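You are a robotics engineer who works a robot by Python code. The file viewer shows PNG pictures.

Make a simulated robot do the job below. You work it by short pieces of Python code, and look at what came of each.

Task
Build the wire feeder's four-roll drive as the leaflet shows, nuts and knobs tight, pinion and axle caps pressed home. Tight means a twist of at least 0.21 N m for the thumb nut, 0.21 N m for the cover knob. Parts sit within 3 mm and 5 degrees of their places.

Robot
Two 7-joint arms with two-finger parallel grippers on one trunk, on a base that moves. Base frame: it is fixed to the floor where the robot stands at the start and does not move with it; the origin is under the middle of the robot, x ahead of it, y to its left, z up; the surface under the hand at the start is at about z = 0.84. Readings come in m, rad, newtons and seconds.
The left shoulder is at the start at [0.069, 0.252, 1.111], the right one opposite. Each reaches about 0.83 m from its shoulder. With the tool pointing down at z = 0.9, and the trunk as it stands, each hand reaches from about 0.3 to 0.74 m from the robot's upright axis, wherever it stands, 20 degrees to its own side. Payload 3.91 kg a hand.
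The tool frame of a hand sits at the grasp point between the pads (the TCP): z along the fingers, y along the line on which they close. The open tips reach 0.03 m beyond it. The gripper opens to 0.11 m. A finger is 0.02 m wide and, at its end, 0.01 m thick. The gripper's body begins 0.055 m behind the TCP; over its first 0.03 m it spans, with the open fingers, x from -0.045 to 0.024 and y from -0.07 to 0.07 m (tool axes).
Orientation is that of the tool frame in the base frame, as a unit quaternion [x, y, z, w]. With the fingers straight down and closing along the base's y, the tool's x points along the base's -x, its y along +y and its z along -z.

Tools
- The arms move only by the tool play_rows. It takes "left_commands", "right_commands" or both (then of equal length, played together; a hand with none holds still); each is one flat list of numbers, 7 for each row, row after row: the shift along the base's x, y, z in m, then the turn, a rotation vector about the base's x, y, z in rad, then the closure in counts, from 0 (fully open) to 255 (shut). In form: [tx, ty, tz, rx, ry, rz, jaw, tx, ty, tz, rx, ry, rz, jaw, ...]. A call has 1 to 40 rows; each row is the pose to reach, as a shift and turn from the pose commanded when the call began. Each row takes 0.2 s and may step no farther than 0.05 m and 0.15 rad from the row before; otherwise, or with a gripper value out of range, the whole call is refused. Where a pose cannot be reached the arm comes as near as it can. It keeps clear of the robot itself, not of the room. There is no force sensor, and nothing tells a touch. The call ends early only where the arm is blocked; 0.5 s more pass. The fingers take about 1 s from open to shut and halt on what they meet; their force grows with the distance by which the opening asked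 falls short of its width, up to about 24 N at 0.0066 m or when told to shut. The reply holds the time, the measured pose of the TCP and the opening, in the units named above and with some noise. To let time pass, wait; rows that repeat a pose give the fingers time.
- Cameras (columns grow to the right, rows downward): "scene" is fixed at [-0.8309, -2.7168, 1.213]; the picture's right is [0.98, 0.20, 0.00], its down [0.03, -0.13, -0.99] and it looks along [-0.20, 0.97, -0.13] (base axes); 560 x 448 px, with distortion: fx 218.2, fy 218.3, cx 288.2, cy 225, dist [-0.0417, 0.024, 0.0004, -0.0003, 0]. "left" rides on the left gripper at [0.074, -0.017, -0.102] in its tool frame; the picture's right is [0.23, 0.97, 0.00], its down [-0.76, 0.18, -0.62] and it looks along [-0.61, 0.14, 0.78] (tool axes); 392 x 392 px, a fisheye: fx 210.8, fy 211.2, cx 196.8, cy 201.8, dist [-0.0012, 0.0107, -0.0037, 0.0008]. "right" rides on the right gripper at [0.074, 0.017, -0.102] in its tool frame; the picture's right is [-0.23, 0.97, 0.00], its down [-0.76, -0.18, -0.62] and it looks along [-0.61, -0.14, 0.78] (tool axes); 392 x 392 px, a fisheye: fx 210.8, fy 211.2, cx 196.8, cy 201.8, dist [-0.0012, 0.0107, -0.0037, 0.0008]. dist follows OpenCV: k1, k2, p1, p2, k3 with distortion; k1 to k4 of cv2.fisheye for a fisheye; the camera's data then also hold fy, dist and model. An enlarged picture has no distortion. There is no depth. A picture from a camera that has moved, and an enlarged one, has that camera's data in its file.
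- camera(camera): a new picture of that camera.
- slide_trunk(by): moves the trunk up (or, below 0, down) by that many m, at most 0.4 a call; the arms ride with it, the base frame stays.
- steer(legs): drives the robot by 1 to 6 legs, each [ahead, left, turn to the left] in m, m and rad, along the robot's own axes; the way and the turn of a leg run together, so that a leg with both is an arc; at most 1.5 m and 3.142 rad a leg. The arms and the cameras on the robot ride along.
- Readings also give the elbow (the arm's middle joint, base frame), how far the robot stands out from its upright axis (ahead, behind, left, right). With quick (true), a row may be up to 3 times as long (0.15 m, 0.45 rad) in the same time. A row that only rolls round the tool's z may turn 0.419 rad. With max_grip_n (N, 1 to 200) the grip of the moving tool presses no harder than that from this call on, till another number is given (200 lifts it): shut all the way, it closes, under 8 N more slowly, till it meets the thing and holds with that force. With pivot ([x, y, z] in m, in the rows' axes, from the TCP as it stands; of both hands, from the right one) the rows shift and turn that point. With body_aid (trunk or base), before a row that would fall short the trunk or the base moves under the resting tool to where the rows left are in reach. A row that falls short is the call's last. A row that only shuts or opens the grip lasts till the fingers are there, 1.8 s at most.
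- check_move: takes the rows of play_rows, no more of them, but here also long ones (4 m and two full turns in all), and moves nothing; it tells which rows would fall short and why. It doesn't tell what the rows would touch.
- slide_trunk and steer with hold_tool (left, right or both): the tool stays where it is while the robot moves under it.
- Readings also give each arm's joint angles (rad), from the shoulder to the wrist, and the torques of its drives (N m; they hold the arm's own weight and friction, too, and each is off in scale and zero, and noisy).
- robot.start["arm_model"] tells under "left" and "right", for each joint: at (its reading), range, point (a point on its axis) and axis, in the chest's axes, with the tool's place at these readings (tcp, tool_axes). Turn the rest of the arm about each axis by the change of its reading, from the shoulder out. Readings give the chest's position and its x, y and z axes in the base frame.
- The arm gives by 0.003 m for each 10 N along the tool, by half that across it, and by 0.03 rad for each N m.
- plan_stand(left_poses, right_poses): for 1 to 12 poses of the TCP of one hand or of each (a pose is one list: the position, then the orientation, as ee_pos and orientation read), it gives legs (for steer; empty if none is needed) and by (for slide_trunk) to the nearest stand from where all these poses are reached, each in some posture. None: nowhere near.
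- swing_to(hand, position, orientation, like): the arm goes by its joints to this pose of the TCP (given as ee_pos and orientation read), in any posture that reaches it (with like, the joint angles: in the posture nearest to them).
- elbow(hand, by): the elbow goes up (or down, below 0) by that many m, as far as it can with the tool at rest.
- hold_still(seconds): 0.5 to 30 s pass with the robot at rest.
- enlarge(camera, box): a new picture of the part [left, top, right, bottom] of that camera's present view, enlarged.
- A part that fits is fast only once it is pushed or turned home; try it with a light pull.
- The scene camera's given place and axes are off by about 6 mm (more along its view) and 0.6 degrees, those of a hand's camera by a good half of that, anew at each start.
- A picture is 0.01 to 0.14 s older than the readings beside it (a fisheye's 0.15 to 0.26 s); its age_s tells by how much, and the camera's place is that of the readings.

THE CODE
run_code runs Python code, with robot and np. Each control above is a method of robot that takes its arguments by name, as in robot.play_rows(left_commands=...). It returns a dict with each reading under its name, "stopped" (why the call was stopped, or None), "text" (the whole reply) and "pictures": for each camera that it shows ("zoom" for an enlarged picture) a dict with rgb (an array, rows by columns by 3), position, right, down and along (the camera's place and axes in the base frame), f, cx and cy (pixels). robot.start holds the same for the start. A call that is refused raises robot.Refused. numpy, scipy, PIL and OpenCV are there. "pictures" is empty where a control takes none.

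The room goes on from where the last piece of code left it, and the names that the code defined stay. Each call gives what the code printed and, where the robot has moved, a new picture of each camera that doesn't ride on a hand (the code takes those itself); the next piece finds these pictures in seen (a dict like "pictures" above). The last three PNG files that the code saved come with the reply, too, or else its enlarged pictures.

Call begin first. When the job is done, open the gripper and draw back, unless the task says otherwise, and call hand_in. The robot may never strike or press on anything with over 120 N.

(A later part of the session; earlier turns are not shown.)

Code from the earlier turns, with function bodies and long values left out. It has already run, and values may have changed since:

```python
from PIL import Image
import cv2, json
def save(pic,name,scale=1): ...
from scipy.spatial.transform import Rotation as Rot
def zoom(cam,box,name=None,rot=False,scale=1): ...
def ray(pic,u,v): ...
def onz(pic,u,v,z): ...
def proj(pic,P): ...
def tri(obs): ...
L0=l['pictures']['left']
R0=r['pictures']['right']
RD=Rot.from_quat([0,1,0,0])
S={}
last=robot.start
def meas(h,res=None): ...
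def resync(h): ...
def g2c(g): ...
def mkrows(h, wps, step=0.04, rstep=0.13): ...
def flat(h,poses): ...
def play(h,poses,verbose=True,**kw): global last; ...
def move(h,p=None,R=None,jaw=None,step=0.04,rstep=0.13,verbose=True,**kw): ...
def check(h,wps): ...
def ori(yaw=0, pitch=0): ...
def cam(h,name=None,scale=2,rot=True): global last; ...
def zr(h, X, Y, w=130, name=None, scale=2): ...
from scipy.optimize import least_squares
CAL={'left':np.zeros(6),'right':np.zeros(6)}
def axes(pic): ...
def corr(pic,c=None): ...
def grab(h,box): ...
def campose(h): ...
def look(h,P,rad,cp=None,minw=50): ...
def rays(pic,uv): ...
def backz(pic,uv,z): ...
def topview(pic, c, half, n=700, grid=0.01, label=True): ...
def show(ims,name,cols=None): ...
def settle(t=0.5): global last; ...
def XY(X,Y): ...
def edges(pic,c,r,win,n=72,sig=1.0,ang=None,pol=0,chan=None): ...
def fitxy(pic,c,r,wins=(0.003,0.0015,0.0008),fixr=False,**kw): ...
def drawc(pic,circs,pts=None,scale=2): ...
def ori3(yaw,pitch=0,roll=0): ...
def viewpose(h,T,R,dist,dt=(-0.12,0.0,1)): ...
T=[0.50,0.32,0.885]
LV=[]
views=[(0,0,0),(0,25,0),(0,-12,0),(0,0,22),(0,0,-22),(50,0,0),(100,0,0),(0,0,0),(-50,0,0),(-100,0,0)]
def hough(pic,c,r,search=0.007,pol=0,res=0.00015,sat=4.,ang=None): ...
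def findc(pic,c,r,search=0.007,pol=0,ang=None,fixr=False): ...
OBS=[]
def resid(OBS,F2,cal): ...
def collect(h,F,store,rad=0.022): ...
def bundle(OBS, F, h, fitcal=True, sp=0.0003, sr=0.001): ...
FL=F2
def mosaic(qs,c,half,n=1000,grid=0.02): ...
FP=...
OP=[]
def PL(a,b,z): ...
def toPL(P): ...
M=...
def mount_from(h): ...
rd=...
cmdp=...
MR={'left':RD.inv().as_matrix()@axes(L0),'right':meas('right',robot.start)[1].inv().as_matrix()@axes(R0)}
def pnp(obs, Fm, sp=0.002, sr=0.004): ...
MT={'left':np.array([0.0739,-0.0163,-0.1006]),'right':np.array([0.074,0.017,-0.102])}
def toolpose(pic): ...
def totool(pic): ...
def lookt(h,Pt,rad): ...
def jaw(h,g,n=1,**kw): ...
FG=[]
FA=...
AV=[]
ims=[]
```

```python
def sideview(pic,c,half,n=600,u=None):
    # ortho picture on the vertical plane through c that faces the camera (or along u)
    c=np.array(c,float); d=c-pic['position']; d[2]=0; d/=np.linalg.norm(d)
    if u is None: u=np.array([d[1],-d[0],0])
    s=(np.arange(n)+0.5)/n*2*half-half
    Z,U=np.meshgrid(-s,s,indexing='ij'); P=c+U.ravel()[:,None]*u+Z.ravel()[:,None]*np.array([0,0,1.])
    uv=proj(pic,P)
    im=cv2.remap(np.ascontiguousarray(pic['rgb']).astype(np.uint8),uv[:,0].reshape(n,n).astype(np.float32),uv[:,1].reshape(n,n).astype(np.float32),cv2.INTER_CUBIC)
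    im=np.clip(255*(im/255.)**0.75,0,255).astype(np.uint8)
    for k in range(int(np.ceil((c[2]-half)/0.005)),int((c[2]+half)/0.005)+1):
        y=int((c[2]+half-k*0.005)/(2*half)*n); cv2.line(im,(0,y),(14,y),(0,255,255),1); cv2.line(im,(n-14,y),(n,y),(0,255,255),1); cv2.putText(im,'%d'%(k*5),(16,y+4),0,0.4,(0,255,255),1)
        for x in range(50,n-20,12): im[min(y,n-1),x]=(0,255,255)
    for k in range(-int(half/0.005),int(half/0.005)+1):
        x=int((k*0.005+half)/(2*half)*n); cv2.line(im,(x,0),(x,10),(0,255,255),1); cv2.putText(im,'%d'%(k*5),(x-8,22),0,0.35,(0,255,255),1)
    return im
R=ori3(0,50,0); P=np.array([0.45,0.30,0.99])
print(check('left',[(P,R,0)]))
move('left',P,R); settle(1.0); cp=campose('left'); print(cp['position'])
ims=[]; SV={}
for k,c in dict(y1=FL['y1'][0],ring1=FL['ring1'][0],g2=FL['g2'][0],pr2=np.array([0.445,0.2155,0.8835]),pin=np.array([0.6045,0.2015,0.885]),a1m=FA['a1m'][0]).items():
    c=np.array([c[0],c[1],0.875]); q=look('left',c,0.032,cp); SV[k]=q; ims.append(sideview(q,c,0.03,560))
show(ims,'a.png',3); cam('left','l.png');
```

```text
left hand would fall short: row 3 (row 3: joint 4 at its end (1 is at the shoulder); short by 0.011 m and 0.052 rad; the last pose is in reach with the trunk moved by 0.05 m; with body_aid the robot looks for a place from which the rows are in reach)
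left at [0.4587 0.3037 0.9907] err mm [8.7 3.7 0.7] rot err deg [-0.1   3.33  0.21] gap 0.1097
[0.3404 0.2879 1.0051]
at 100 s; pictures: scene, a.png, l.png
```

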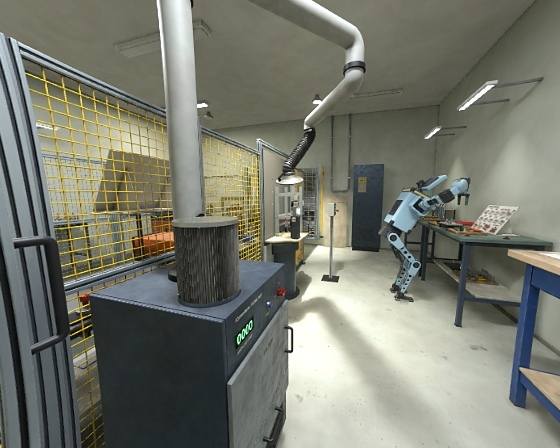

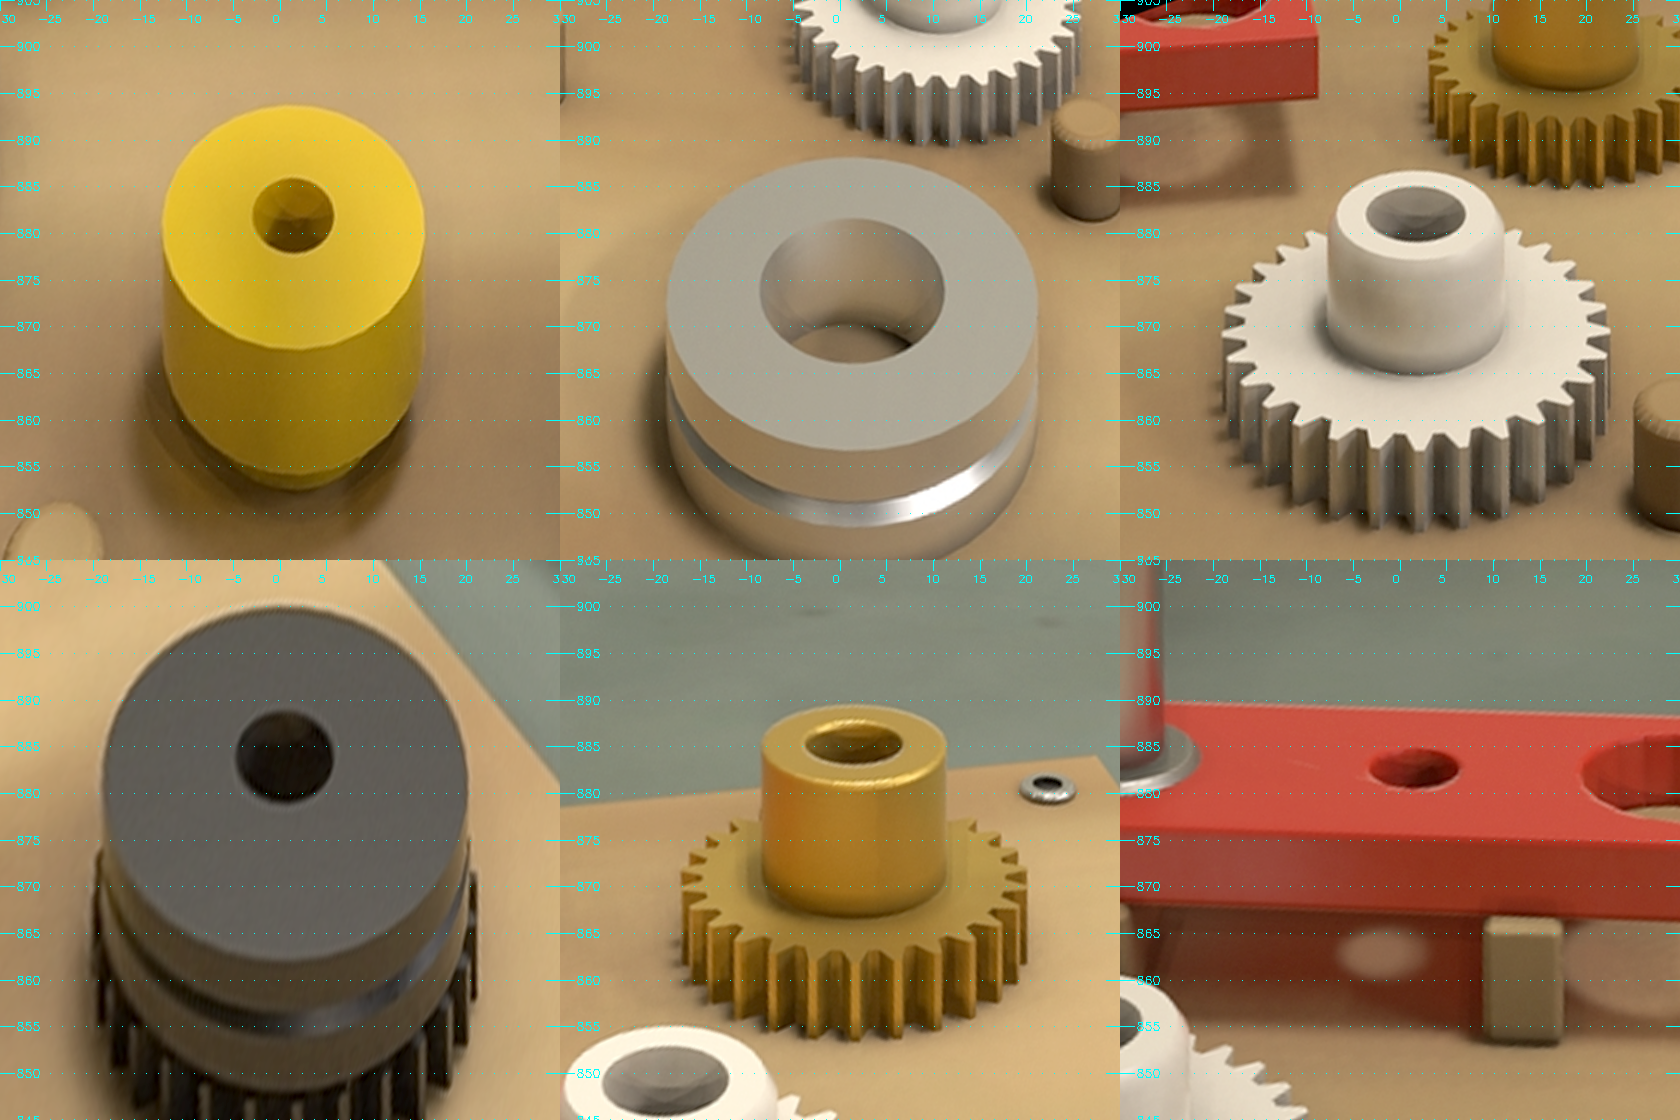

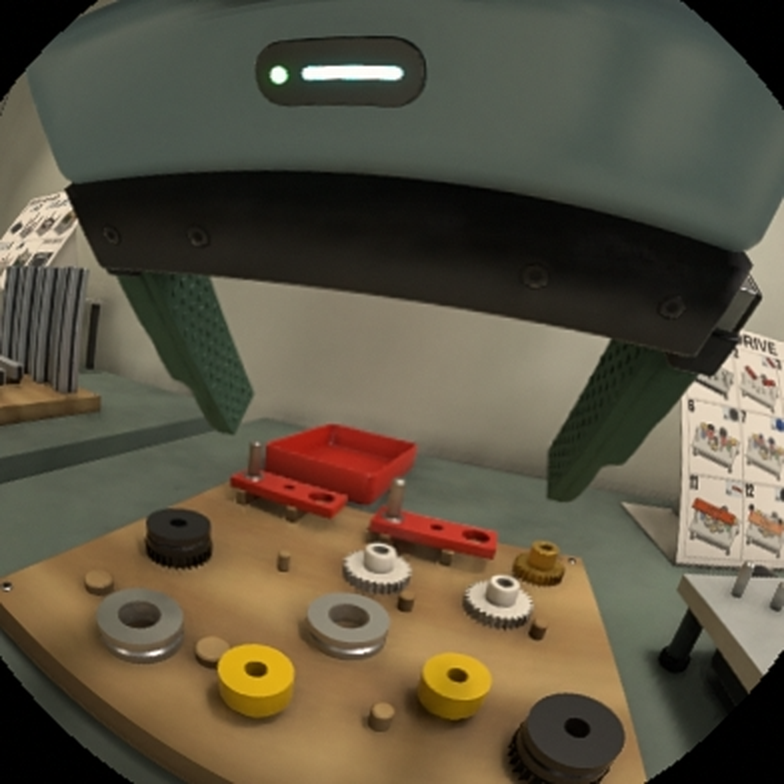

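```python
resync('left')
def go(h,p=None,R=None,jaw=None,**kw):
    t=check(h,[(p,R,jaw)])
    if 'every row is in reach' not in t: raise RuntimeError('NOT IN REACH: '+t)
    res=move(h,p,R,jaw,**kw)
    if 'out of reach' in res['text']:
        resync(h); raise RuntimeError(res['text'])
    return res
go('left',[0.53,0.30,1.03],RD)
FA['pin']=[np.array([0.6045,0.2015,0.8855]),0.0053]; FA['pr2']=[np.array([0.445,0.2155,0.8835]),0.00535]
for k in ('a1h','a2h'): FA[k][1]=0.0104
for k in ('a1m','a2m'): FA[k][1]=0.005
for k in ('a1ax','a2ax'): FA[k][1]=0.0028
OA=[]
for i,d in enumerate(AV):
    s=''
    for k,q in d.items():
        f=findc(q,FA[k][0],FA[k][1],0.003)
        good=f is not None and f['n']>45 and f['rms']<0.12 and abs(f['r']-FA[k][1])<0.0004
        if good: OA.append((i,k,q,f['e'][:,:2]))
        s+=' %s:%s'%(k,None if f is None else '%d/%.2f/%.2f'%(f['n'],f['r']*1000,f['rms']))
    print(i,s)
cnt={k:sum(o[1]==k for o in OA) for k in FA}; OA=[o for o in OA if cnt[o[1]]>1]
_,FA2=bundle(OA,FA,'left',fitcal=False,sp=0.0005)
for k in FA2: print(k,FA2[k][0]*1000,FA2[k][1]*1000)
```

```text
left at [0.5295 0.3009 1.0298] err mm [-0.5  0.9 -0.2] rot err deg [ 0.11 -0.23  0.11] gap 0.1097
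0  a1h:65/10.10/0.08 a1m:59/4.74/0.09 a1ax:61/3.47/0.12 a2h:16/10.12/0.12 a2m:17/5.65/0.11 a2ax:46/2.42/0.11 pin:63/5.30/0.10 pr2:72/5.33/0.05 g1:62/5.30/0.05 g2:72/5.31/0.03 y1:72/4.32/0.02 ring1:72/9.81/0.03
1  a1h:61/10.76/0.09 a1m:64/5.06/0.11 a1ax:61/2.91/0.05 a2h:53/10.55/0.10 a2m:51/4.61/0.11 a2ax:59/2.83/0.09 pin:59/5.85/0.07 g1:72/5.34/0.05 g2:72/5.33/0.03 ring1:72/9.84/0.08
2  a1h:61/10.49/0.10 a1m:64/5.11/0.11 a1ax:64/2.98/0.07 a2h:49/10.61/0.11 a2m:56/5.09/0.10 a2ax:66/2.95/0.05 pin:53/5.34/0.13 g1:72/5.35/0.04 g2:61/5.33/0.12
3  a1h:61/10.29/0.10 a1m:66/4.97/0.12 a1ax:36/2.86/0.11 a2h:60/10.18/0.06 a2m:57/4.80/0.05 a2ax:64/3.34/0.10 pin:72/5.26/0.10 g1:72/5.34/0.03 g2:72/5.34/0.06 y1:72/4.34/0.06 ring1:72/9.81/0.03
cal sd [4. 4. 4. 8. 8. 8.] rms 0.20082119143401483
view errs [[ 0.96  2.09  0.44 -7.93 -0.81  7.69]
 [ 2.01 -0.37 -0.18  4.65  0.58  0.42]
 [-0.38 -2.12 -0.93 -0.03  0.08 -5.13]
 [-2.59  0.41  0.66 -0.99 -0.56 -2.64]]
a1ax [614.8268 310.1887 919.0232] 2.803768047948432
a1h [608.9827 252.1309 891.855 ] 10.057055440206414
a1m [611.7052 279.1604 892.0858] 4.811323559531583
a2ax [625.9247 421.7393 916.9387] 2.705758447475192
a2h [619.9586 362.6015 891.7281] 10.042185690052628
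a2m [623.0716 389.9202 890.1903] 4.667364723369704
g1 [565.5279 309.0982 891.2937] 5.1512157960579845
g2 [553.8393 237.0492 891.2598] 5.156089774149913
pin [604.2214 203.9564 893.3819] 5.117259553802714
ring1 [507.3585 312.2397 884.6558] 9.470527836373916
y1 [474.3267 262.7152 892.0778] 4.1568466511005004
at 102 s; pictures: scene
```

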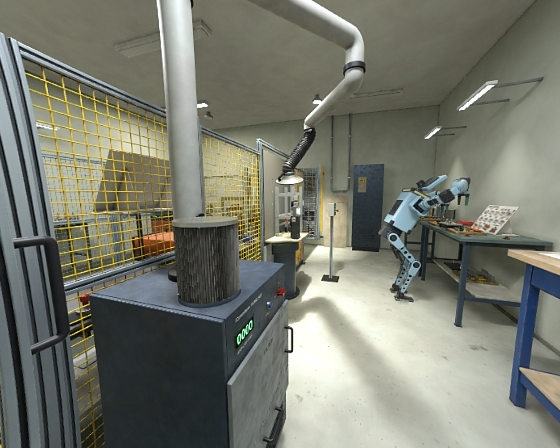

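```python
def bundle2(OBS,F,h,fixed=(),fitcal=False,sp=0.0006,sr=0.0012,sig=0.0002,verbose=True):
    keys=sorted({o[1] for o in OBS}); vs=sorted({o[0] for o in OBS})
    x0=np.concatenate([CAL[h]]+[np.r_[F[k][0],F[k][1]] for k in keys]+[np.zeros(6*len(vs))]); o0=6+4*len(keys)
    pre=[]
    for i,k,q,e in OBS:
        raw=q['raw']; e=e[::3]
        pre.append((vs.index(i),keys.index(k),axes(raw),np.array(raw['position']),np.c_[(e[:,0]-raw['cx'])/raw['f'],(e[:,1]-raw['cy'])/raw['f'],np.ones(len(e))]))
    def fun(x):
        out=[]; cal=x[:6] if fitcal else CAL[h]
        cv=[(cal[:3]+x[o0+6*i:][:3],Rot.from_rotvec(cal[3:]+x[o0+6*i+3:][:3]).as_matrix()) for i in range(len(vs))]
        for i,k,Mx,o,d in pre:
            y=x[6+4*k:][:4]; o2=o+Mx@cv[i][0]; D=d@(Mx@cv[i][1]).T; P=o2+D*((y[2]-o2[2])/D[:,2])[:,None]
            out.append((np.hypot(P[:,0]-y[0],P[:,1]-y[1])-y[3])/sig*0.22/np.linalg.norm(y[:3]-o2))
        v=x[o0:].reshape(-1,6); out+= [(v[:,:3]/sp).ravel(),(v[:,3:]/sr).ravel(),x[:3]/0.004,x[3:6]/0.008]
        for k in fixed:
            if k in keys: j=6+4*keys.index(k); out.append((x[j:j+4]-x0[j:j+4])/0.00005)
        return np.concatenate(out)
    sol=least_squares(fun,x0,x_scale=1e-3)
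    Fo={k:[sol.x[6+4*j:][:3],sol.x[6+4*j+3]] for j,k in enumerate(keys)}
    if verbose:
        print('view errs',np.round(sol.x[o0:].reshape(-1,6)*1000,1).tolist())
        if fitcal: print('cal',sol.x[:6]*1000,'sd',np.sqrt(np.diag(np.linalg.inv(sol.jac.T@sol.jac)))[:6]*1000)
        for k in Fo: print(k,np.round(Fo[k][0]*1000,2),round(Fo[k][1]*1000,2))
    return sol.x[:6],Fo
calb,FLb=bundle2(OBS,FL,'left',fitcal=True)
_,FA2=bundle2(OA,FA,'left',fixed=('g1','g2','y1','ring1'))
_,FP3=bundle2([o for o in OP if o[1]!='outR'],FP,'left')
```

```text
view errs [[1.1, -0.0, -0.1, 0.2, 0.6, 0.7], [-0.7, -0.2, 0.3, -0.2, -1.4, 0.9], [0.0, -0.0, -0.1, 0.4, 0.3, -0.9], [-0.3, -0.1, -0.2, 0.4, -0.5, 0.1], [-0.1, -0.8, -0.1, 0.7, -0.2, -0.7], [0.5, 0.0, 0.6, -0.6, 1.4, -0.8], [0.3, 0.3, 0.4, -0.0, -0.5, 1.7], [0.5, -0.0, 0.8, -0.6, 1.0, -0.5], [0.2, -0.2, -0.2, 1.0, 1.1, 0.1], [0.5, 0.2, -0.8, -0.3, 0.7, 0.2], [0.4, -0.1, 0.1, -0.2, -0.3, -0.2], [0.5, 0.6, -0.4, -0.4, -0.5, -0.5], [-0.2, 0.1, -0.1, 0.1, -0.4, -0.2], [-1.5, 0.6, -0.2, 0.3, -0.1, 0.3], [-0.8, -0.0, 0.7, -0.5, -1.0, -0.1], [-0.5, -0.3, -0.6, -0.3, -0.4, -0.3]]
cal [-0.333   0.7635  5.6743  4.2503 -2.6935  2.0336] sd [0.3221 0.6983 0.9097 0.8867 1.4114 1.6272]
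g1 [565.89 310.05 883.23] 5.35
g2 [553.84 235.29 883.33] 5.35
pr1 [527.04 424.69 883.63] 5.36
ring1 [505.4  313.36 875.8 ] 9.86
ring2 [454.94 396.26 875.58] 9.87
y1 [471.09 261.63 883.31] 4.36
y2 [446.83 335.14 883.17] 4.35
view errs [[-0.8, 0.5, -0.9, -4.3, 0.7, 5.5], [0.3, -0.4, 0.3, 2.7, -0.8, 0.2], [1.9, -0.9, 0.1, -0.8, 2.3, -3.1], [0.9, -0.4, 0.3, -0.8, -0.5, -2.2]]
a1ax [616.82 311.08 912.02] 2.9
a1h [610.78 251.02 883.74] 10.44
a1m [613.61 279.02 883.95] 4.99
a2ax [628.46 426.78 909.44] 2.86
a2h [622.25 365.47 883.51] 10.43
a2m [625.51 393.86 881.85] 4.88
g1 [565.75 310.02 883.12] 5.34
g2 [553.69 235.38 883.2 ] 5.34
pin [605.9  201.13 885.37] 5.31
ring1 [505.41 313.33 875.79] 9.83
y1 [471.13 261.74 883.27] 4.33
view errs [[0.2, 0.2, -0.7, 0.6, -0.8, 0.3], [-0.2, -0.7, -0.3, -0.3, 0.2, -0.4], [0.8, -0.9, -0.1, -0.1, -0.4, 1.6], [0.6, 0.1, 0.7, 0.4, 0.5, -0.1], [0.2, 0.3, 0.2, 0.1, 1.0, 0.1], [-1.3, 0.5, -0.2, 0.6, 0.4, -1.0], [0.3, 0.2, 0.1, -1.7, -0.1, -0.0], [0.1, 0.7, 0.6, -0.4, -0.3, 0.8], [-0.7, -0.4, -0.2, 1.0, -0.1, -1.1]]
midL [509.82  70.93 915.34] 2.43
midR [503.28 -49.86 914.12] 2.44
outL [527.06  92.91 921.5 ] 1.86
postL [443.55 110.63 978.41] 1.97
postR [432.55 -81.79 978.22] 1.99
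shaft [431.06  14.97 924.85] 2.85
studL [450.01  48.04 943.69] 2.98
studR [446.13 -20.16 943.59] 3.0
at 102 s; pictures: none, as the robot has not moved
```

```python
RDm=RD.as_matrix()
def toG(pic):
    q=totool(pic)
    for k in ('position','right','down','along'): q[k]=RDm@q[k]
    return q
def applyx(pic,x):
    q=dict(pic); Rm=Rot.from_rotvec(x[3:]).as_matrix(); q['position']=pic['position']+x[:3]
    for k in ('right','down','along'): q[k]=Rm@pic[k]
    return q
def gpose(pic):
    # G frame (origin TCP, x forward, z up) from a (corrected) picture
    g=toG(pic); Rg=axes(pic)@axes(g).T
    return pic['position']-Rg@g['position'],Rg
def yawof(Rg): return np.degrees(np.arctan2(Rg[1,0],Rg[0,0]))
def tile(pic,c,r,f=None,half=None,n=260,txt=''):
    half=half or max(r*1.6,0.008); im=topview(pic,c,half,n,grid=0); im=np.ascontiguousarray(np.clip(255*(im/255.)**0.8,0,255).astype(np.uint8))
    def circ(cc,rr,col): cv2.circle(im,tuple(np.round(((n-1)/2-(np.array(cc)-c)[[1,0]]/(2*half)*n)*16).astype(int).tolist()),int(rr/(2*half)*n*16),col,1,cv2.LINE_AA,4)
    if f is not None: circ(f['c'],f['r'],(0,255,0))
    cv2.drawMarker(im,(n//2,n//2),(255,0,255),cv2.MARKER_CROSS,8); cv2.putText(im,txt,(4,14),0,0.45,(0,255,255),1)
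    return im
TILES=[]
def inview(cp,P):
    uv=proj(cp,P); return 12<uv[0]<380 and 6<uv[1]<235 and np.hypot(uv[0]-196,uv[1]-201)<215
def locate(h,Fm,keys=None,search=0.003,cp=None,minn=45,verbose=True,rtol=0.0004,sp=0.001,sr=0.0015):
    cp=cp or campose(h); obs=[]; s=''
    for k in keys or Fm:
        c,r=Fm[k][:2]
        if not inview(cp,c): continue
        q=look(h,c,r+search+0.004,cp)
        if q is None: continue
        f=findc(q,c,r,search); good=f is not None and f['n']>=minn and f['rms']<0.125 and abs(f['r']-r)<rtol and f['score']>0.35
        TILES.append(tile(q,np.array(c),r,f if good else None,txt=k))
        if good:
            obs.append((k,q,f['e'][::2,:2])); s+=' %s(%.1f,%.1f r%.2f n%d)'%(k,*((f['c']-c)[:2]*1000),f['r']*1000,f['n'])
    if not obs: print('locate: nothing found'); return None
    x=pnp(obs,{k:Fm[k][:2] for k in Fm},sp,sr); cq=applyx(cp,x); pg,Rg=gpose(cq)
    if verbose: print('locate',s,'\n   corr',np.round(x*1000,1),'true TCP',np.round(pg*1000,1),'yaw %.2f'%yawof(Rg),'tilt',np.round(np.degrees(Rg[:2,2]),2),'true-cmd',np.round((pg-S[h]['p'])*1000,1))
    return dict(x=x,p=pg,R=Rg,cp=cp,obs=obs)
def ing(h,cG,r,search=0.004,cp=None,txt='',pol=0,ang=None,rad=None):
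    # circle at plane z=cG[2] of the G frame
    cp=cp or campose(h); q=toG(look(h,cG,rad or r+search+0.003,toG(cp))); f=findc(q,np.array(cG,float),r,search,pol=pol,ang=ang)
    TILES.append(tile(q,np.array(cG,float),r,f,txt=txt))
    if f: print('  inG',txt,np.round(f['c']*1000,2),'r %.2f n %d rms %.2f sc %.2f'%(f['r']*1000,f['n'],f['rms'],f['score']))
    return f
def flush(name='t.png',cols=4):
    global TILES
    if TILES: show(TILES,name,min(cols,len(TILES)))
    TILES=[]
def gview(h,name,cG=(0,0,-0.03),rad=0.045,scale=2):
    q=look(h,cG,rad,toG(campose(h))); im=cv2.resize(np.ascontiguousarray(q['rgb'][::-1,::-1]).astype(np.uint8),None,fx=scale,fy=scale,interpolation=cv2.INTER_CUBIC)
    im=np.clip(255*(im/255.)**0.85,0,255).astype(np.uint8)
    if name: Image.fromarray(im).save(name)
    return im
FL.update({k:FA2[k] for k in ('pin',)})
A1=np.array([0.6136,0.2790,0.8836]); A2=np.array([0.6253,0.3938,0.8836])
print(check('left',[([A1[0],A1[1],0.96],ori(-95.7),0),([A1[0],A1[1],0.9065],None,0)]))
print(check('left',[([0.503,-0.05,1.05],ori(-58),0),([0.503,-0.05,0.93],None,0)]))
print(check('left',[([A2[0],A2[1],0.96],ori(-95.7),0),([A2[0],A2[1],0.9065],None,0)]))
print(check('left',[([0.51,0.07,1.05],ori(51.4),0),([0.51,0.07,0.93],None,0)]))
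go('left',[A1[0],A1[1],1.0],ori(-95.7),g2c(0.046)); go('left',[A1[0],A1[1],0.935]); settle(0.7)
loc=locate('left',FL,['g1','g2','ring1'])
cp=campose('left'); pg,Rg=gpose(applyx(cp,loc['x']) if loc else cp); print(pg)
zt=0.8836-pg[2]
fh=ing('left',[0.028,0,zt],0.0104,txt='big',cp=cp); fm=ing('left',[0,0,zt],0.005,txt='mid',cp=cp); fa=ing('left',[-0.032,0,zt+0.0275],0.0029,txt='axle',cp=cp)
flush(); gview('left','g.png',(0,0,zt),0.06);
```

```text
every row is in reach
every row is in reach
every row is in reach
every row is in reach
left at [0.613  0.2797 0.9994] err mm [-0.6  0.7 -0.6] rot err deg [-0.23  0.25  0.02] gap 0.0459
left at [0.613  0.2806 0.9351] err mm [-0.6  1.6  0.1] rot err deg [-0.15  0.17  0.19] gap 0.0459
locate  g1(-0.1,0.8 r5.33 n72) ring1(0.4,0.8 r9.78 n72) 
   corr [ 0.3 -0.5  0.9 -0.2  0.3  0.4] true TCP [612.5 280.7 935.2] yaw -95.49 tilt [0.   0.32] true-cmd [-1.1  1.7  0.2]
[0.6125 0.2807 0.9352]
  inG big [ 29.34   0.91 -51.58] r 10.41 n 65 rms 0.12 sc 0.80
  inG mid [  1.29   1.24 -51.58] r 4.86 n 63 rms 0.08 sc 0.57
  inG axle [-30.12   1.68 -24.08] r 3.41 n 62 rms 0.08 sc 0.69
at 106 s; pictures: scene, t.png, g.png
```

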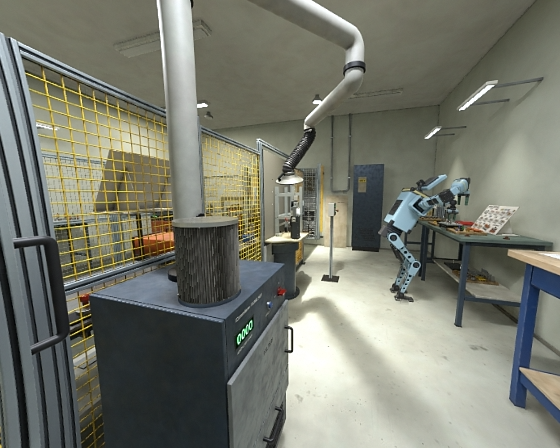

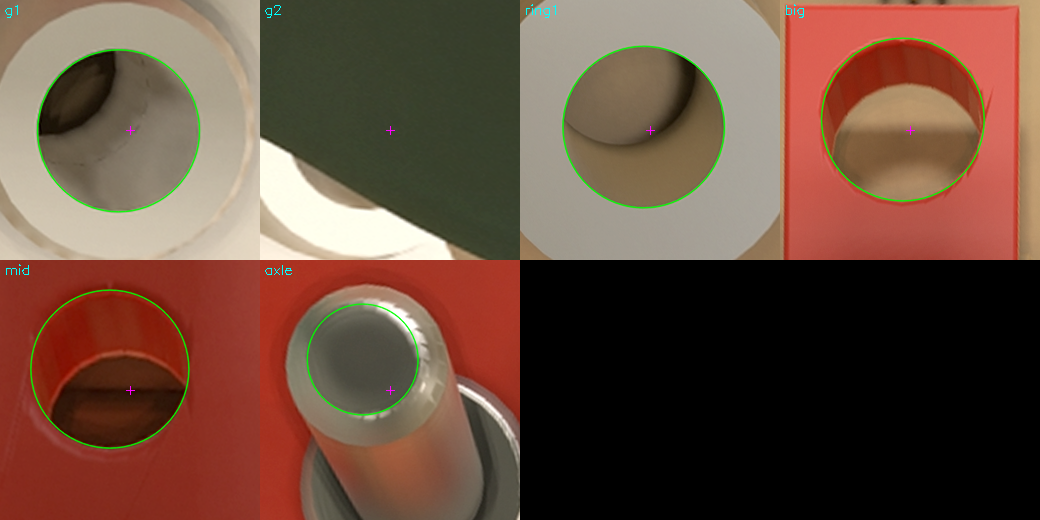

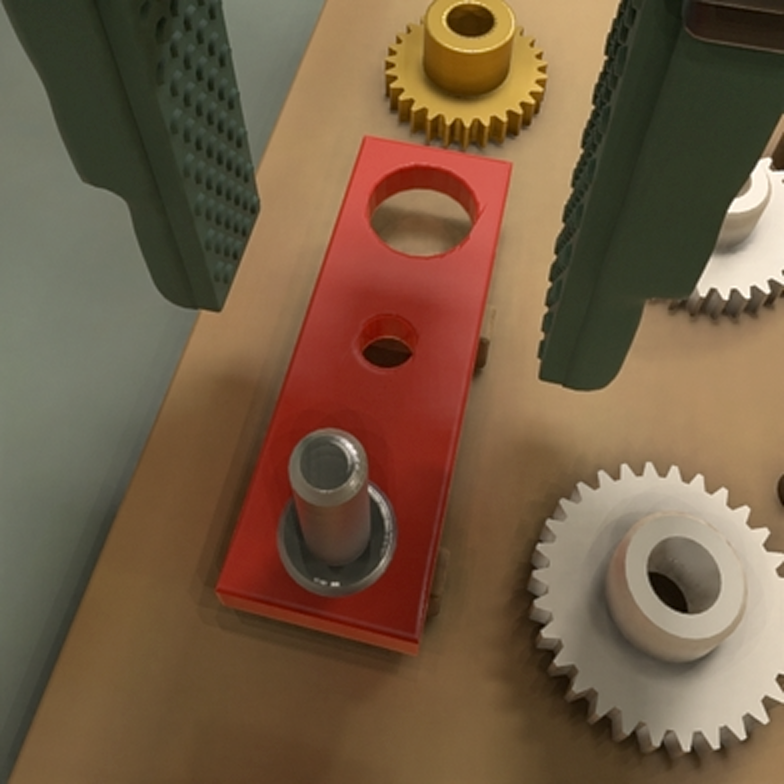

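```python
def Rg_cmd(h): return (S[h]['R']*RD.inv()).as_matrix()
def shiftG(h,dG,**kw): return go(h,S[h]['p']+Rg_cmd(h)@np.array(dG,float),**kw)
def toz(h,z,step=0.01,**kw):
    p=S[h]['p'].copy(); p[2]=z; return go(h,p,step=step,**kw)
def grip(h,**kw):
    play(h,[(S[h]['p'],S[h]['R'],255.)],verbose=False,**kw); settle(0.5); print('gripped, gap',last[h+'_finger_gap']); return last[h+'_finger_gap']
shiftG('left',[0.0013,0.0012,0]); toz('left',0.9068)
ims=[gview('left',None,(0,0,-0.025),0.05,1)]
grip('left'); ims.append(gview('left',None,(0,0,-0.025),0.05,1))
toz('left',0.935); settle(); ims.append(gview('left',None,(0,0,-0.025),0.05,1))
zt=-0.0232; cp=campose('left')
fh=ing('left',[0.028,0,zt],0.0104,txt='big',cp=cp); fm=ing('left',[0,0,zt],0.005,txt='mid',cp=cp); fa=ing('left',[-0.032,0,zt+0.0275],0.0029,txt='axle',cp=cp)
flush(); show(ims,'g.png')
```

```text
left at [0.6141 0.2778 0.9357] err mm [-0.6  0.2  0.7] rot err deg [-0.24  0.09 -0.3 ] gap 0.0459
left at [0.6145 0.2785 0.9077] err mm [-0.2  0.9  0.9] rot err deg [-0.24  0.09 -0.3 ] gap 0.0459
gripped, gap 0.0296
left at [0.6144 0.2797 0.9351] err mm [-0.3  2.1  0.1] rot err deg [-0.24  0.09 -0.3 ] gap 0.0296
  inG big [ 27.28   0.11 -23.2 ] r 10.35 n 64 rms 0.12 sc 0.80
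  inG mid [ -0.7    0.25 -23.2 ] r 4.87 n 62 rms 0.04 sc 0.59
  inG axle [-32.02   0.5    4.3 ] r 3.35 n 56 rms 0.09 sc 0.65
at 110 s; pictures: scene, t.png, g.png
```

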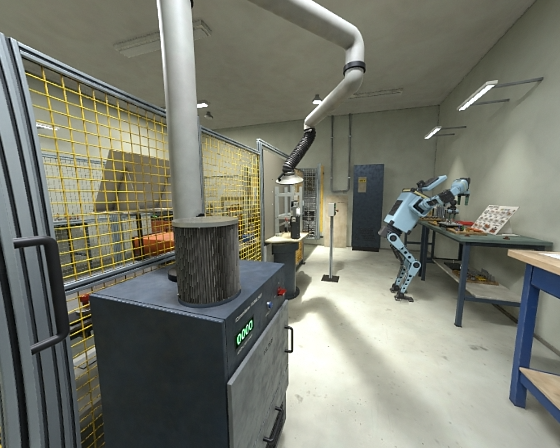

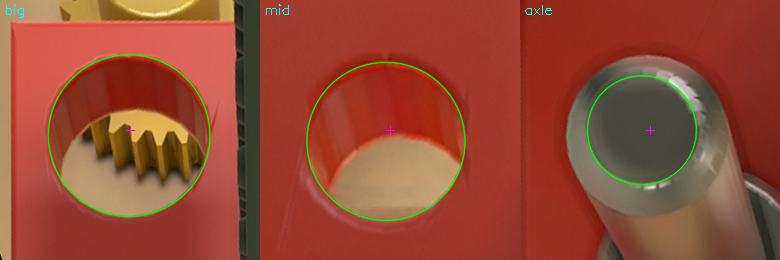

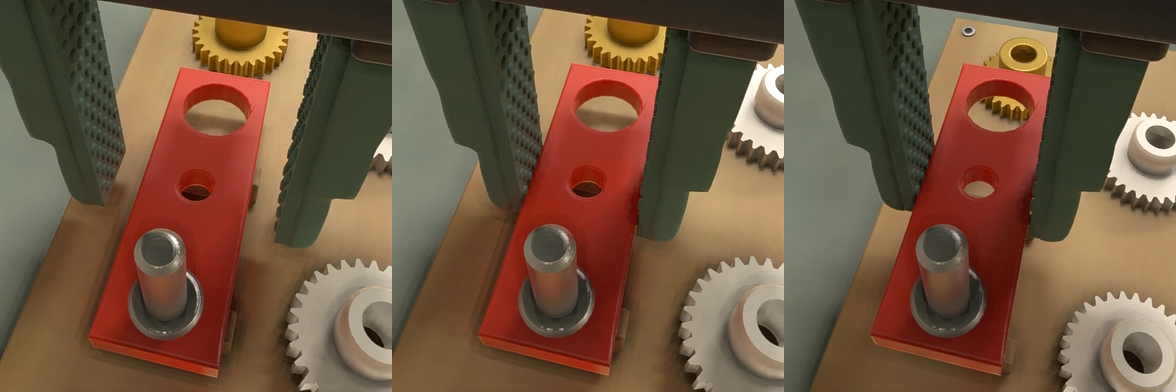

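```python
def target(h,P,held,yaw,z):
    # TCP such that the held point (G xy) is over P
    Rz=Rot.from_euler('z',yaw,degrees=True).as_matrix(); p=np.array(P,float)-Rz@np.array([held[0],held[1],0]); p[2]=z; return p
def servo(h,Fm,keys,P,held,yaw,z,n=2,tol=0.0003,**kw):
    for i in range(n+1):
        settle(0.7); loc=locate(h,Fm,keys,**kw)
        if loc is None: return None
        want=target(h,P,held,yaw,z); d=want-loc['p']; dy=(yaw-yawof(loc['R'])+180)%360-180
        print('   need mm',np.round(d*1000,2),'yaw',round(dy,2))
        if (np.hypot(*d[:2])<tol and abs(dy)<0.3 and abs(d[2])<0.001) or i==n: return loc
        go(h,S[h]['p']+d,Rot.from_euler('z',dy,degrees=True)*S[h]['R'],verbose=False)
held=np.array([-0.0006,0.00025]); d=M['outR'][0]-M['midR'][0]; yw=np.degrees(np.arctan2(d[1],d[0]))+0.3; print(yw)
toz('left',1.05,0.04)
go('left',target('left',M['midR'][0],held,yw,1.05),ori(yw))
toz('left',0.96,0.02)
loc=servo('left',M,None,M['midR'][0],held,yw,0.96,n=1)
flush(cols=6); gview('left','g.png',(0,0,-0.04),0.07);
```

```text
-57.77591741206922
left at [0.6142 0.2785 1.0502] err mm [-0.5  0.9  0.2] rot err deg [-0.23  0.25 -0.3 ] gap 0.0296
left at [ 0.5018 -0.0504  1.0509] err mm [-1.2 -0.1  0.9] rot err deg [-0.06 -0.1   0.29] gap 0.0296
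left at [ 0.5027 -0.0496  0.9607] err mm [-0.3  0.7  0.7] rot err deg [-0.11 -0.2  -0.02] gap 0.0296
locate  studR(-0.6,-0.1 r2.95 n72) postR(-0.4,0.8 r1.96 n72) midL(-0.7,-0.2 r2.75 n59) 
   corr [ 0.7  0.6  0.6 -4.1  0.9 -0.3] true TCP [503.  -50.  960.6] yaw -57.75 tilt [-0.2   0.35] true-cmd [0.  0.3 0.6]
   need mm [-0.01 -0.27 -0.61] yaw -0.03
at 115 s; pictures: scene, t.png, g.png
```

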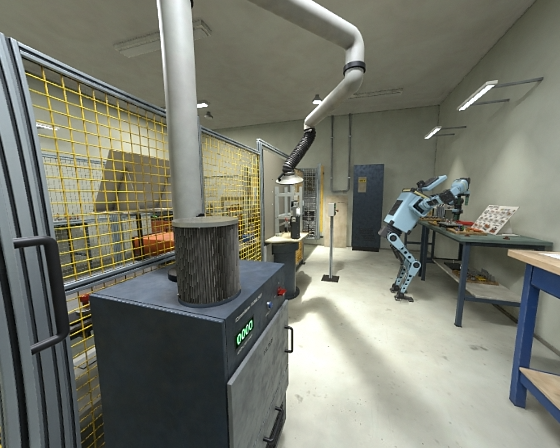

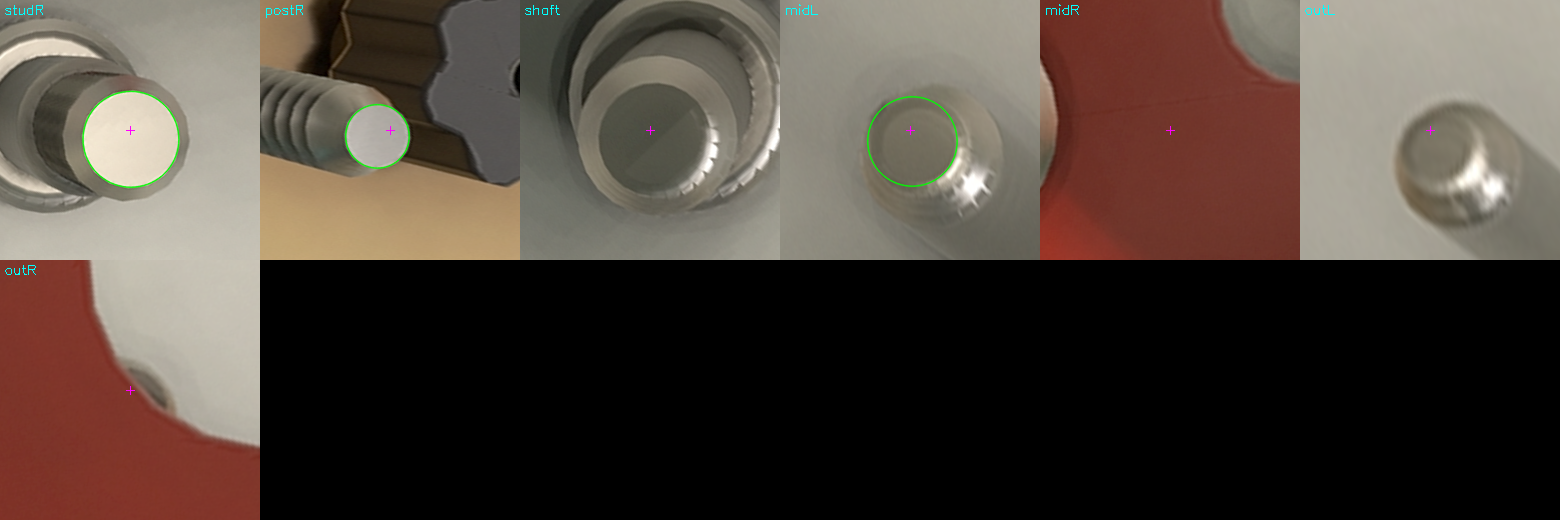

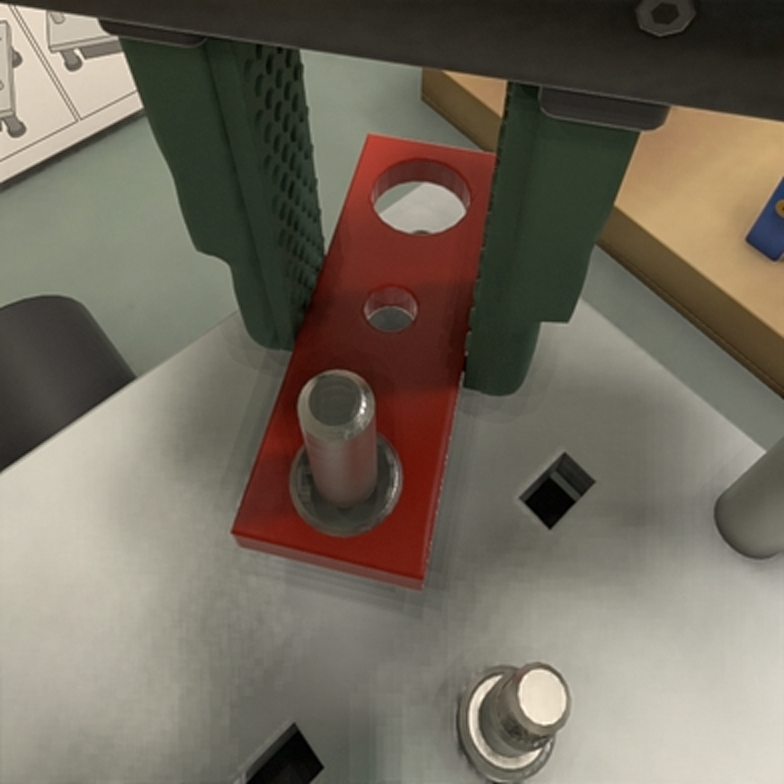

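```python
def lower(h,zs,stop=0.0016,step=0.003):
    e0=(meas(h)[0]-S[h]['p'])
    for z in zs:
        p=S[h]['p'].copy(); p[2]=z; move(h,p,step=step,verbose=False)
        e=meas(h)[0]-S[h]['p']
        print('  z %.1f  derr'%(z*1000),np.round((e-e0)*1000,1),'rot',np.round(np.degrees((meas(h)[1]*S[h]['R'].inv()).as_rotvec()),1),'gap',last[h+'_finger_gap'],'tq',last[h+'_joint torques'])
        if last['stopped'] or e[2]-e0[2]>stop: print('  contact'); return False
    return True
ok=lower('left',[0.952,0.947,0.944,0.941,0.938,0.934])
settle(); gview('left','g.png',(0,0,-0.025),0.055);
```

```text
z 952.0  derr [-0.5 -0.2  0. ] rot [-0.2 -0.1 -0. ] gap 0.0296 tq [20.69, 0.07, 7.33, -1.07, 0.28, 0.05, 0.09]
  z 947.0  derr [ 0.7 -1.1 -0.5] rot [-0.1 -0.2 -0. ] gap 0.0296 tq [20.39, 0.79, 7.45, -1.12, 0.26, 0.04, 0.06]
  z 944.0  derr [ 0.1 -0.3 -0.4] rot [-0.2 -0.1 -0. ] gap 0.0296 tq [20.96, 0.41, 7.67, -1.12, 0.26, 0.11, 0.06]
  z 941.0  derr [ 1.1  0.4 -0.8] rot [-0.2 -0.1 -0. ] gap 0.0296 tq [20.92, 0.23, 7.56, -1.01, 0.29, 0.04, 0.05]
  z 938.0  derr [ 1.   0.  -0.6] rot [-0.1 -0.2 -0. ] gap 0.0296 tq [20.24, 0.63, 7.71, -1.09, 0.27, 0.03, 0.03]
  z 934.0  derr [-0.7  0.3 -0.3] rot [-0.1 -0.2 -0. ] gap 0.0296 tq [20.61, 1.1, 7.57, -0.45, 0.3, 0.09, 0.02]
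at 120 s; pictures: scene, g.png
```

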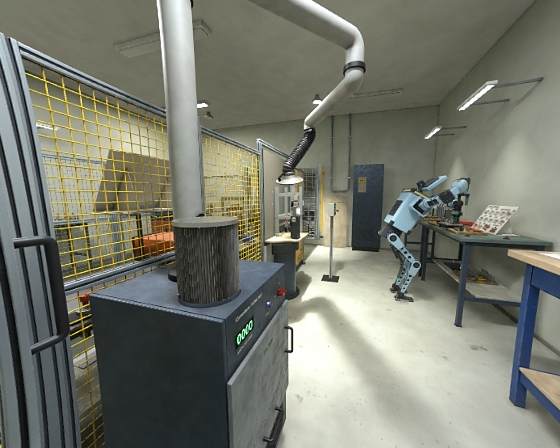

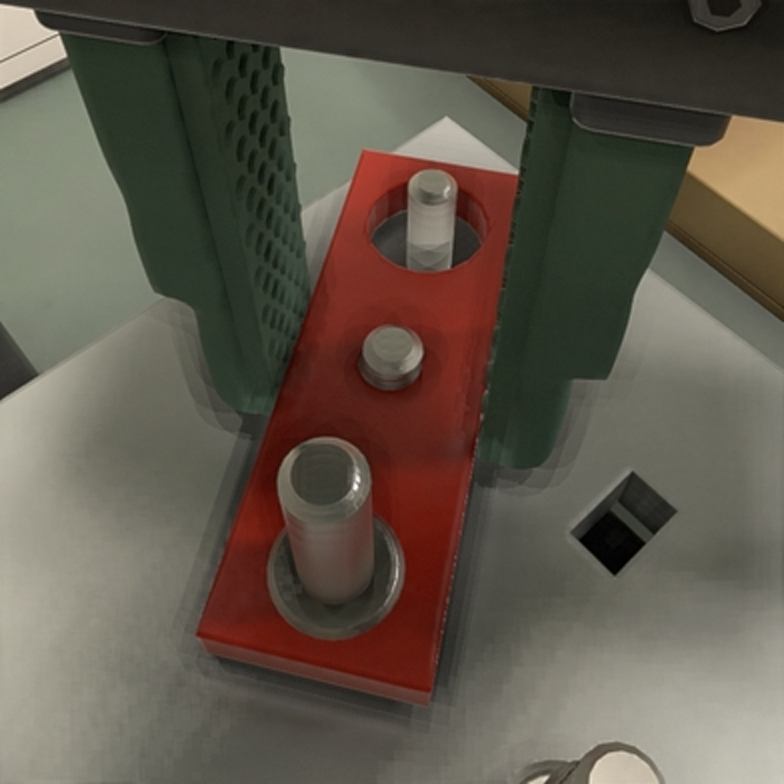

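```python
cp=campose('left'); loc=locate('left',M,['studR','postR','shaft','studL'],cp=cp)
zt=-0.0235; fh=ing('left',[0.0273,0,zt],0.0104,txt='big',cp=cp); zo=0.9213-loc['p'][2]
fo=ing('left',[0.0273,0,zo],0.0022,0.003,txt='outpin',cp=cp); fo=ing('left',[-0.0007,0,0.9153-loc['p'][2]],0.0027,0.003,txt='midpin',cp=cp)
flush()
```

```text
locate  studR(-1.4,0.1 r2.92 n72) postR(-0.9,2.0 r1.94 n72) 
   corr [ 1.5  0.2  1.4 -0.1 -0.4 -0.4] true TCP [502.8 -49.6 934.7] yaw -57.76 tilt [-0.26  0.12] true-cmd [-0.2  0.7  0.7]
  inG big [ 27.34   0.34 -23.5 ] r 10.13 n 55 rms 0.08 sc 0.56
  inG outpin [ 28.3   -0.32 -13.38] r 2.62 n 61 rms 0.10 sc 0.45
  inG midpin [  0.2    0.06 -19.38] r 2.98 n 59 rms 0.04 sc 0.49
at 120 s; pictures: t.png
```

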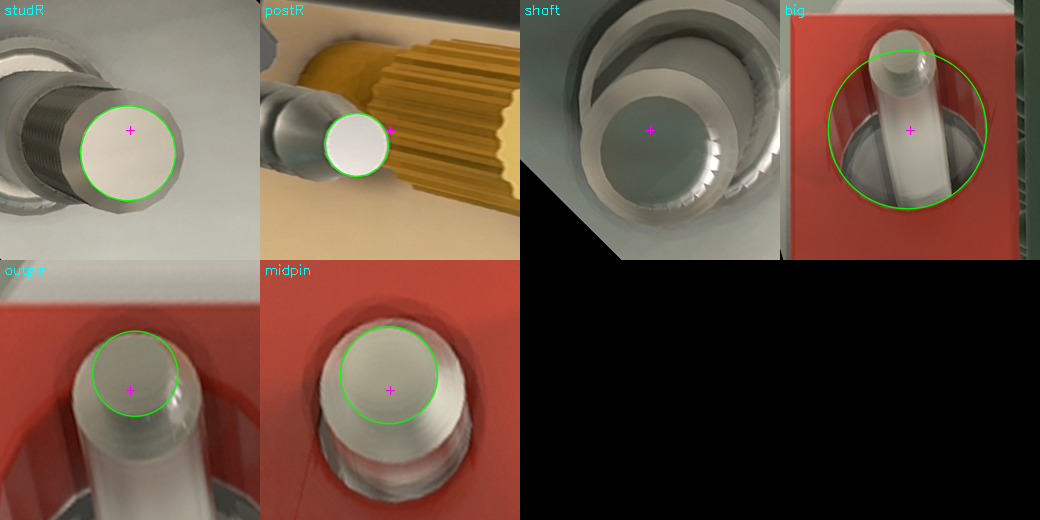

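```python
lower('left',[0.932,0.9305,0.9295])
jaw('left',0.044,2); toz('left',0.975,0.02); settle()
gview('left','g.png',(0,0,-0.065),0.07);
```

```text
z 932.0  derr [ 0.4 -1.  -0.1] rot [-0.1 -0.2 -0. ] gap 0.0296 tq [20.6, -0.21, 7.78, -1.18, 0.33, 0.05, 0.04]
  z 930.5  derr [ 1.6 -0.4  0.4] rot [-0.1 -0.2 -0. ] gap 0.0296 tq [20.96, 0.74, 7.8, -0.92, 0.28, 0.09, -0.06]
  z 929.5  derr [ 1.7 -0.4  1.4] rot [-0.2 -0.3 -0. ] gap 0.0296 tq [18.98, 0.7, 6.99, -0.66, 0.27, 0.1, 0.05]
left at [ 0.5028 -0.0503  0.9298] err mm [-0.2 -0.   0.3] rot err deg [-0.27 -0.25 -0.02] gap 0.0443
left at [ 0.5029 -0.0495  0.9743] err mm [-0.1  0.8 -0.7] rot err deg [-0.42 -0.29 -0.02] gap 0.0443
at 123 s; pictures: scene, g.png
```

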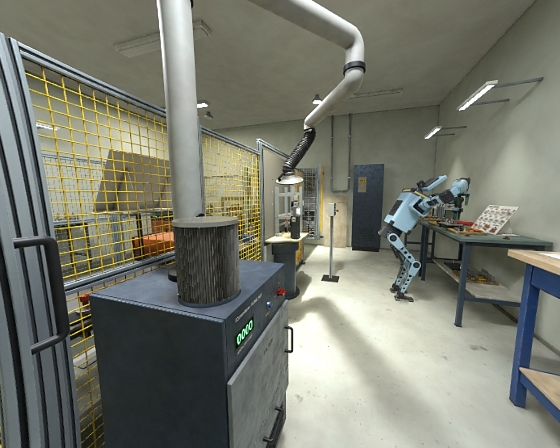

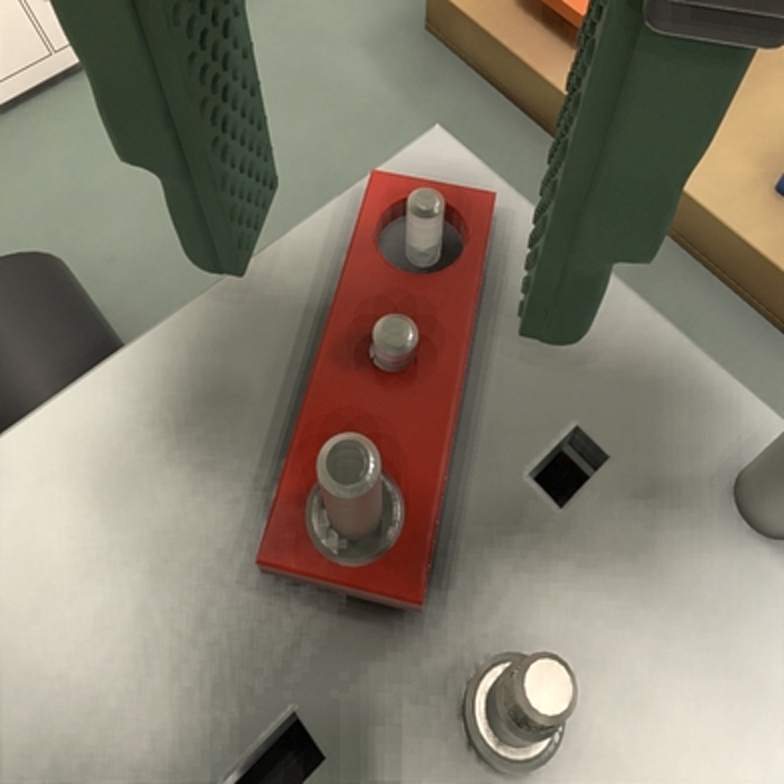

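```python
toz('left',1.05,0.04)
go('left',[A2[0],A2[1],1.05],ori(-95.7),g2c(0.046)); toz('left',0.935,0.03); settle(0.7)
cp=campose('left'); loc=locate('left',FL,['g1','pr1','ring1','ring2'],cp=cp)
pg=loc['p'] if loc else S['left']['p']; zt=0.8836-pg[2]
fh=ing('left',[0.028,0,zt],0.0104,txt='big',cp=cp); fm=ing('left',[0,0,zt],0.005,txt='mid',cp=cp); fa=ing('left',[-0.032,0,zt+0.0275],0.0032,txt='axle',cp=cp)
flush(); gview('left','g.png',(0,0,zt),0.06);
```

```text
left at [ 0.5031 -0.0494  1.0495] err mm [ 0.1  0.9 -0.5] rot err deg [-0.21 -0.15 -0.12] gap 0.0443
left at [0.6249 0.3938 1.0486] err mm [-0.4  0.  -1.4] rot err deg [-0.48  0.19 -0.14] gap 0.0461
left at [0.6238 0.395  0.9354] err mm [-1.5  1.2  0.4] rot err deg [-0.24  0.09 -0.05] gap 0.0461
locate  pr1(0.6,1.0 r5.33 n72) ring1(0.9,1.9 r9.75 n72) ring2(1.0,1.1 r9.81 n71) 
   corr [-0.1 -0.4  0.9 -1.9 -0.6 -0.1] true TCP [623.7 395.6 935.4] yaw -95.75 tilt [-0.04  0.37] true-cmd [-1.6  1.8  0.4]
  inG big [ 29.91   1.75 -51.8 ] r 10.46 n 60 rms 0.12 sc 0.79
  inG mid [  2.04   1.93 -51.8 ] r 5.12 n 59 rms 0.08 sc 0.74
  inG axle [-29.65   2.21 -24.3 ] r 3.50 n 54 rms 0.10 sc 0.66
at 129 s; pictures: scene, t.png, g.png
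```

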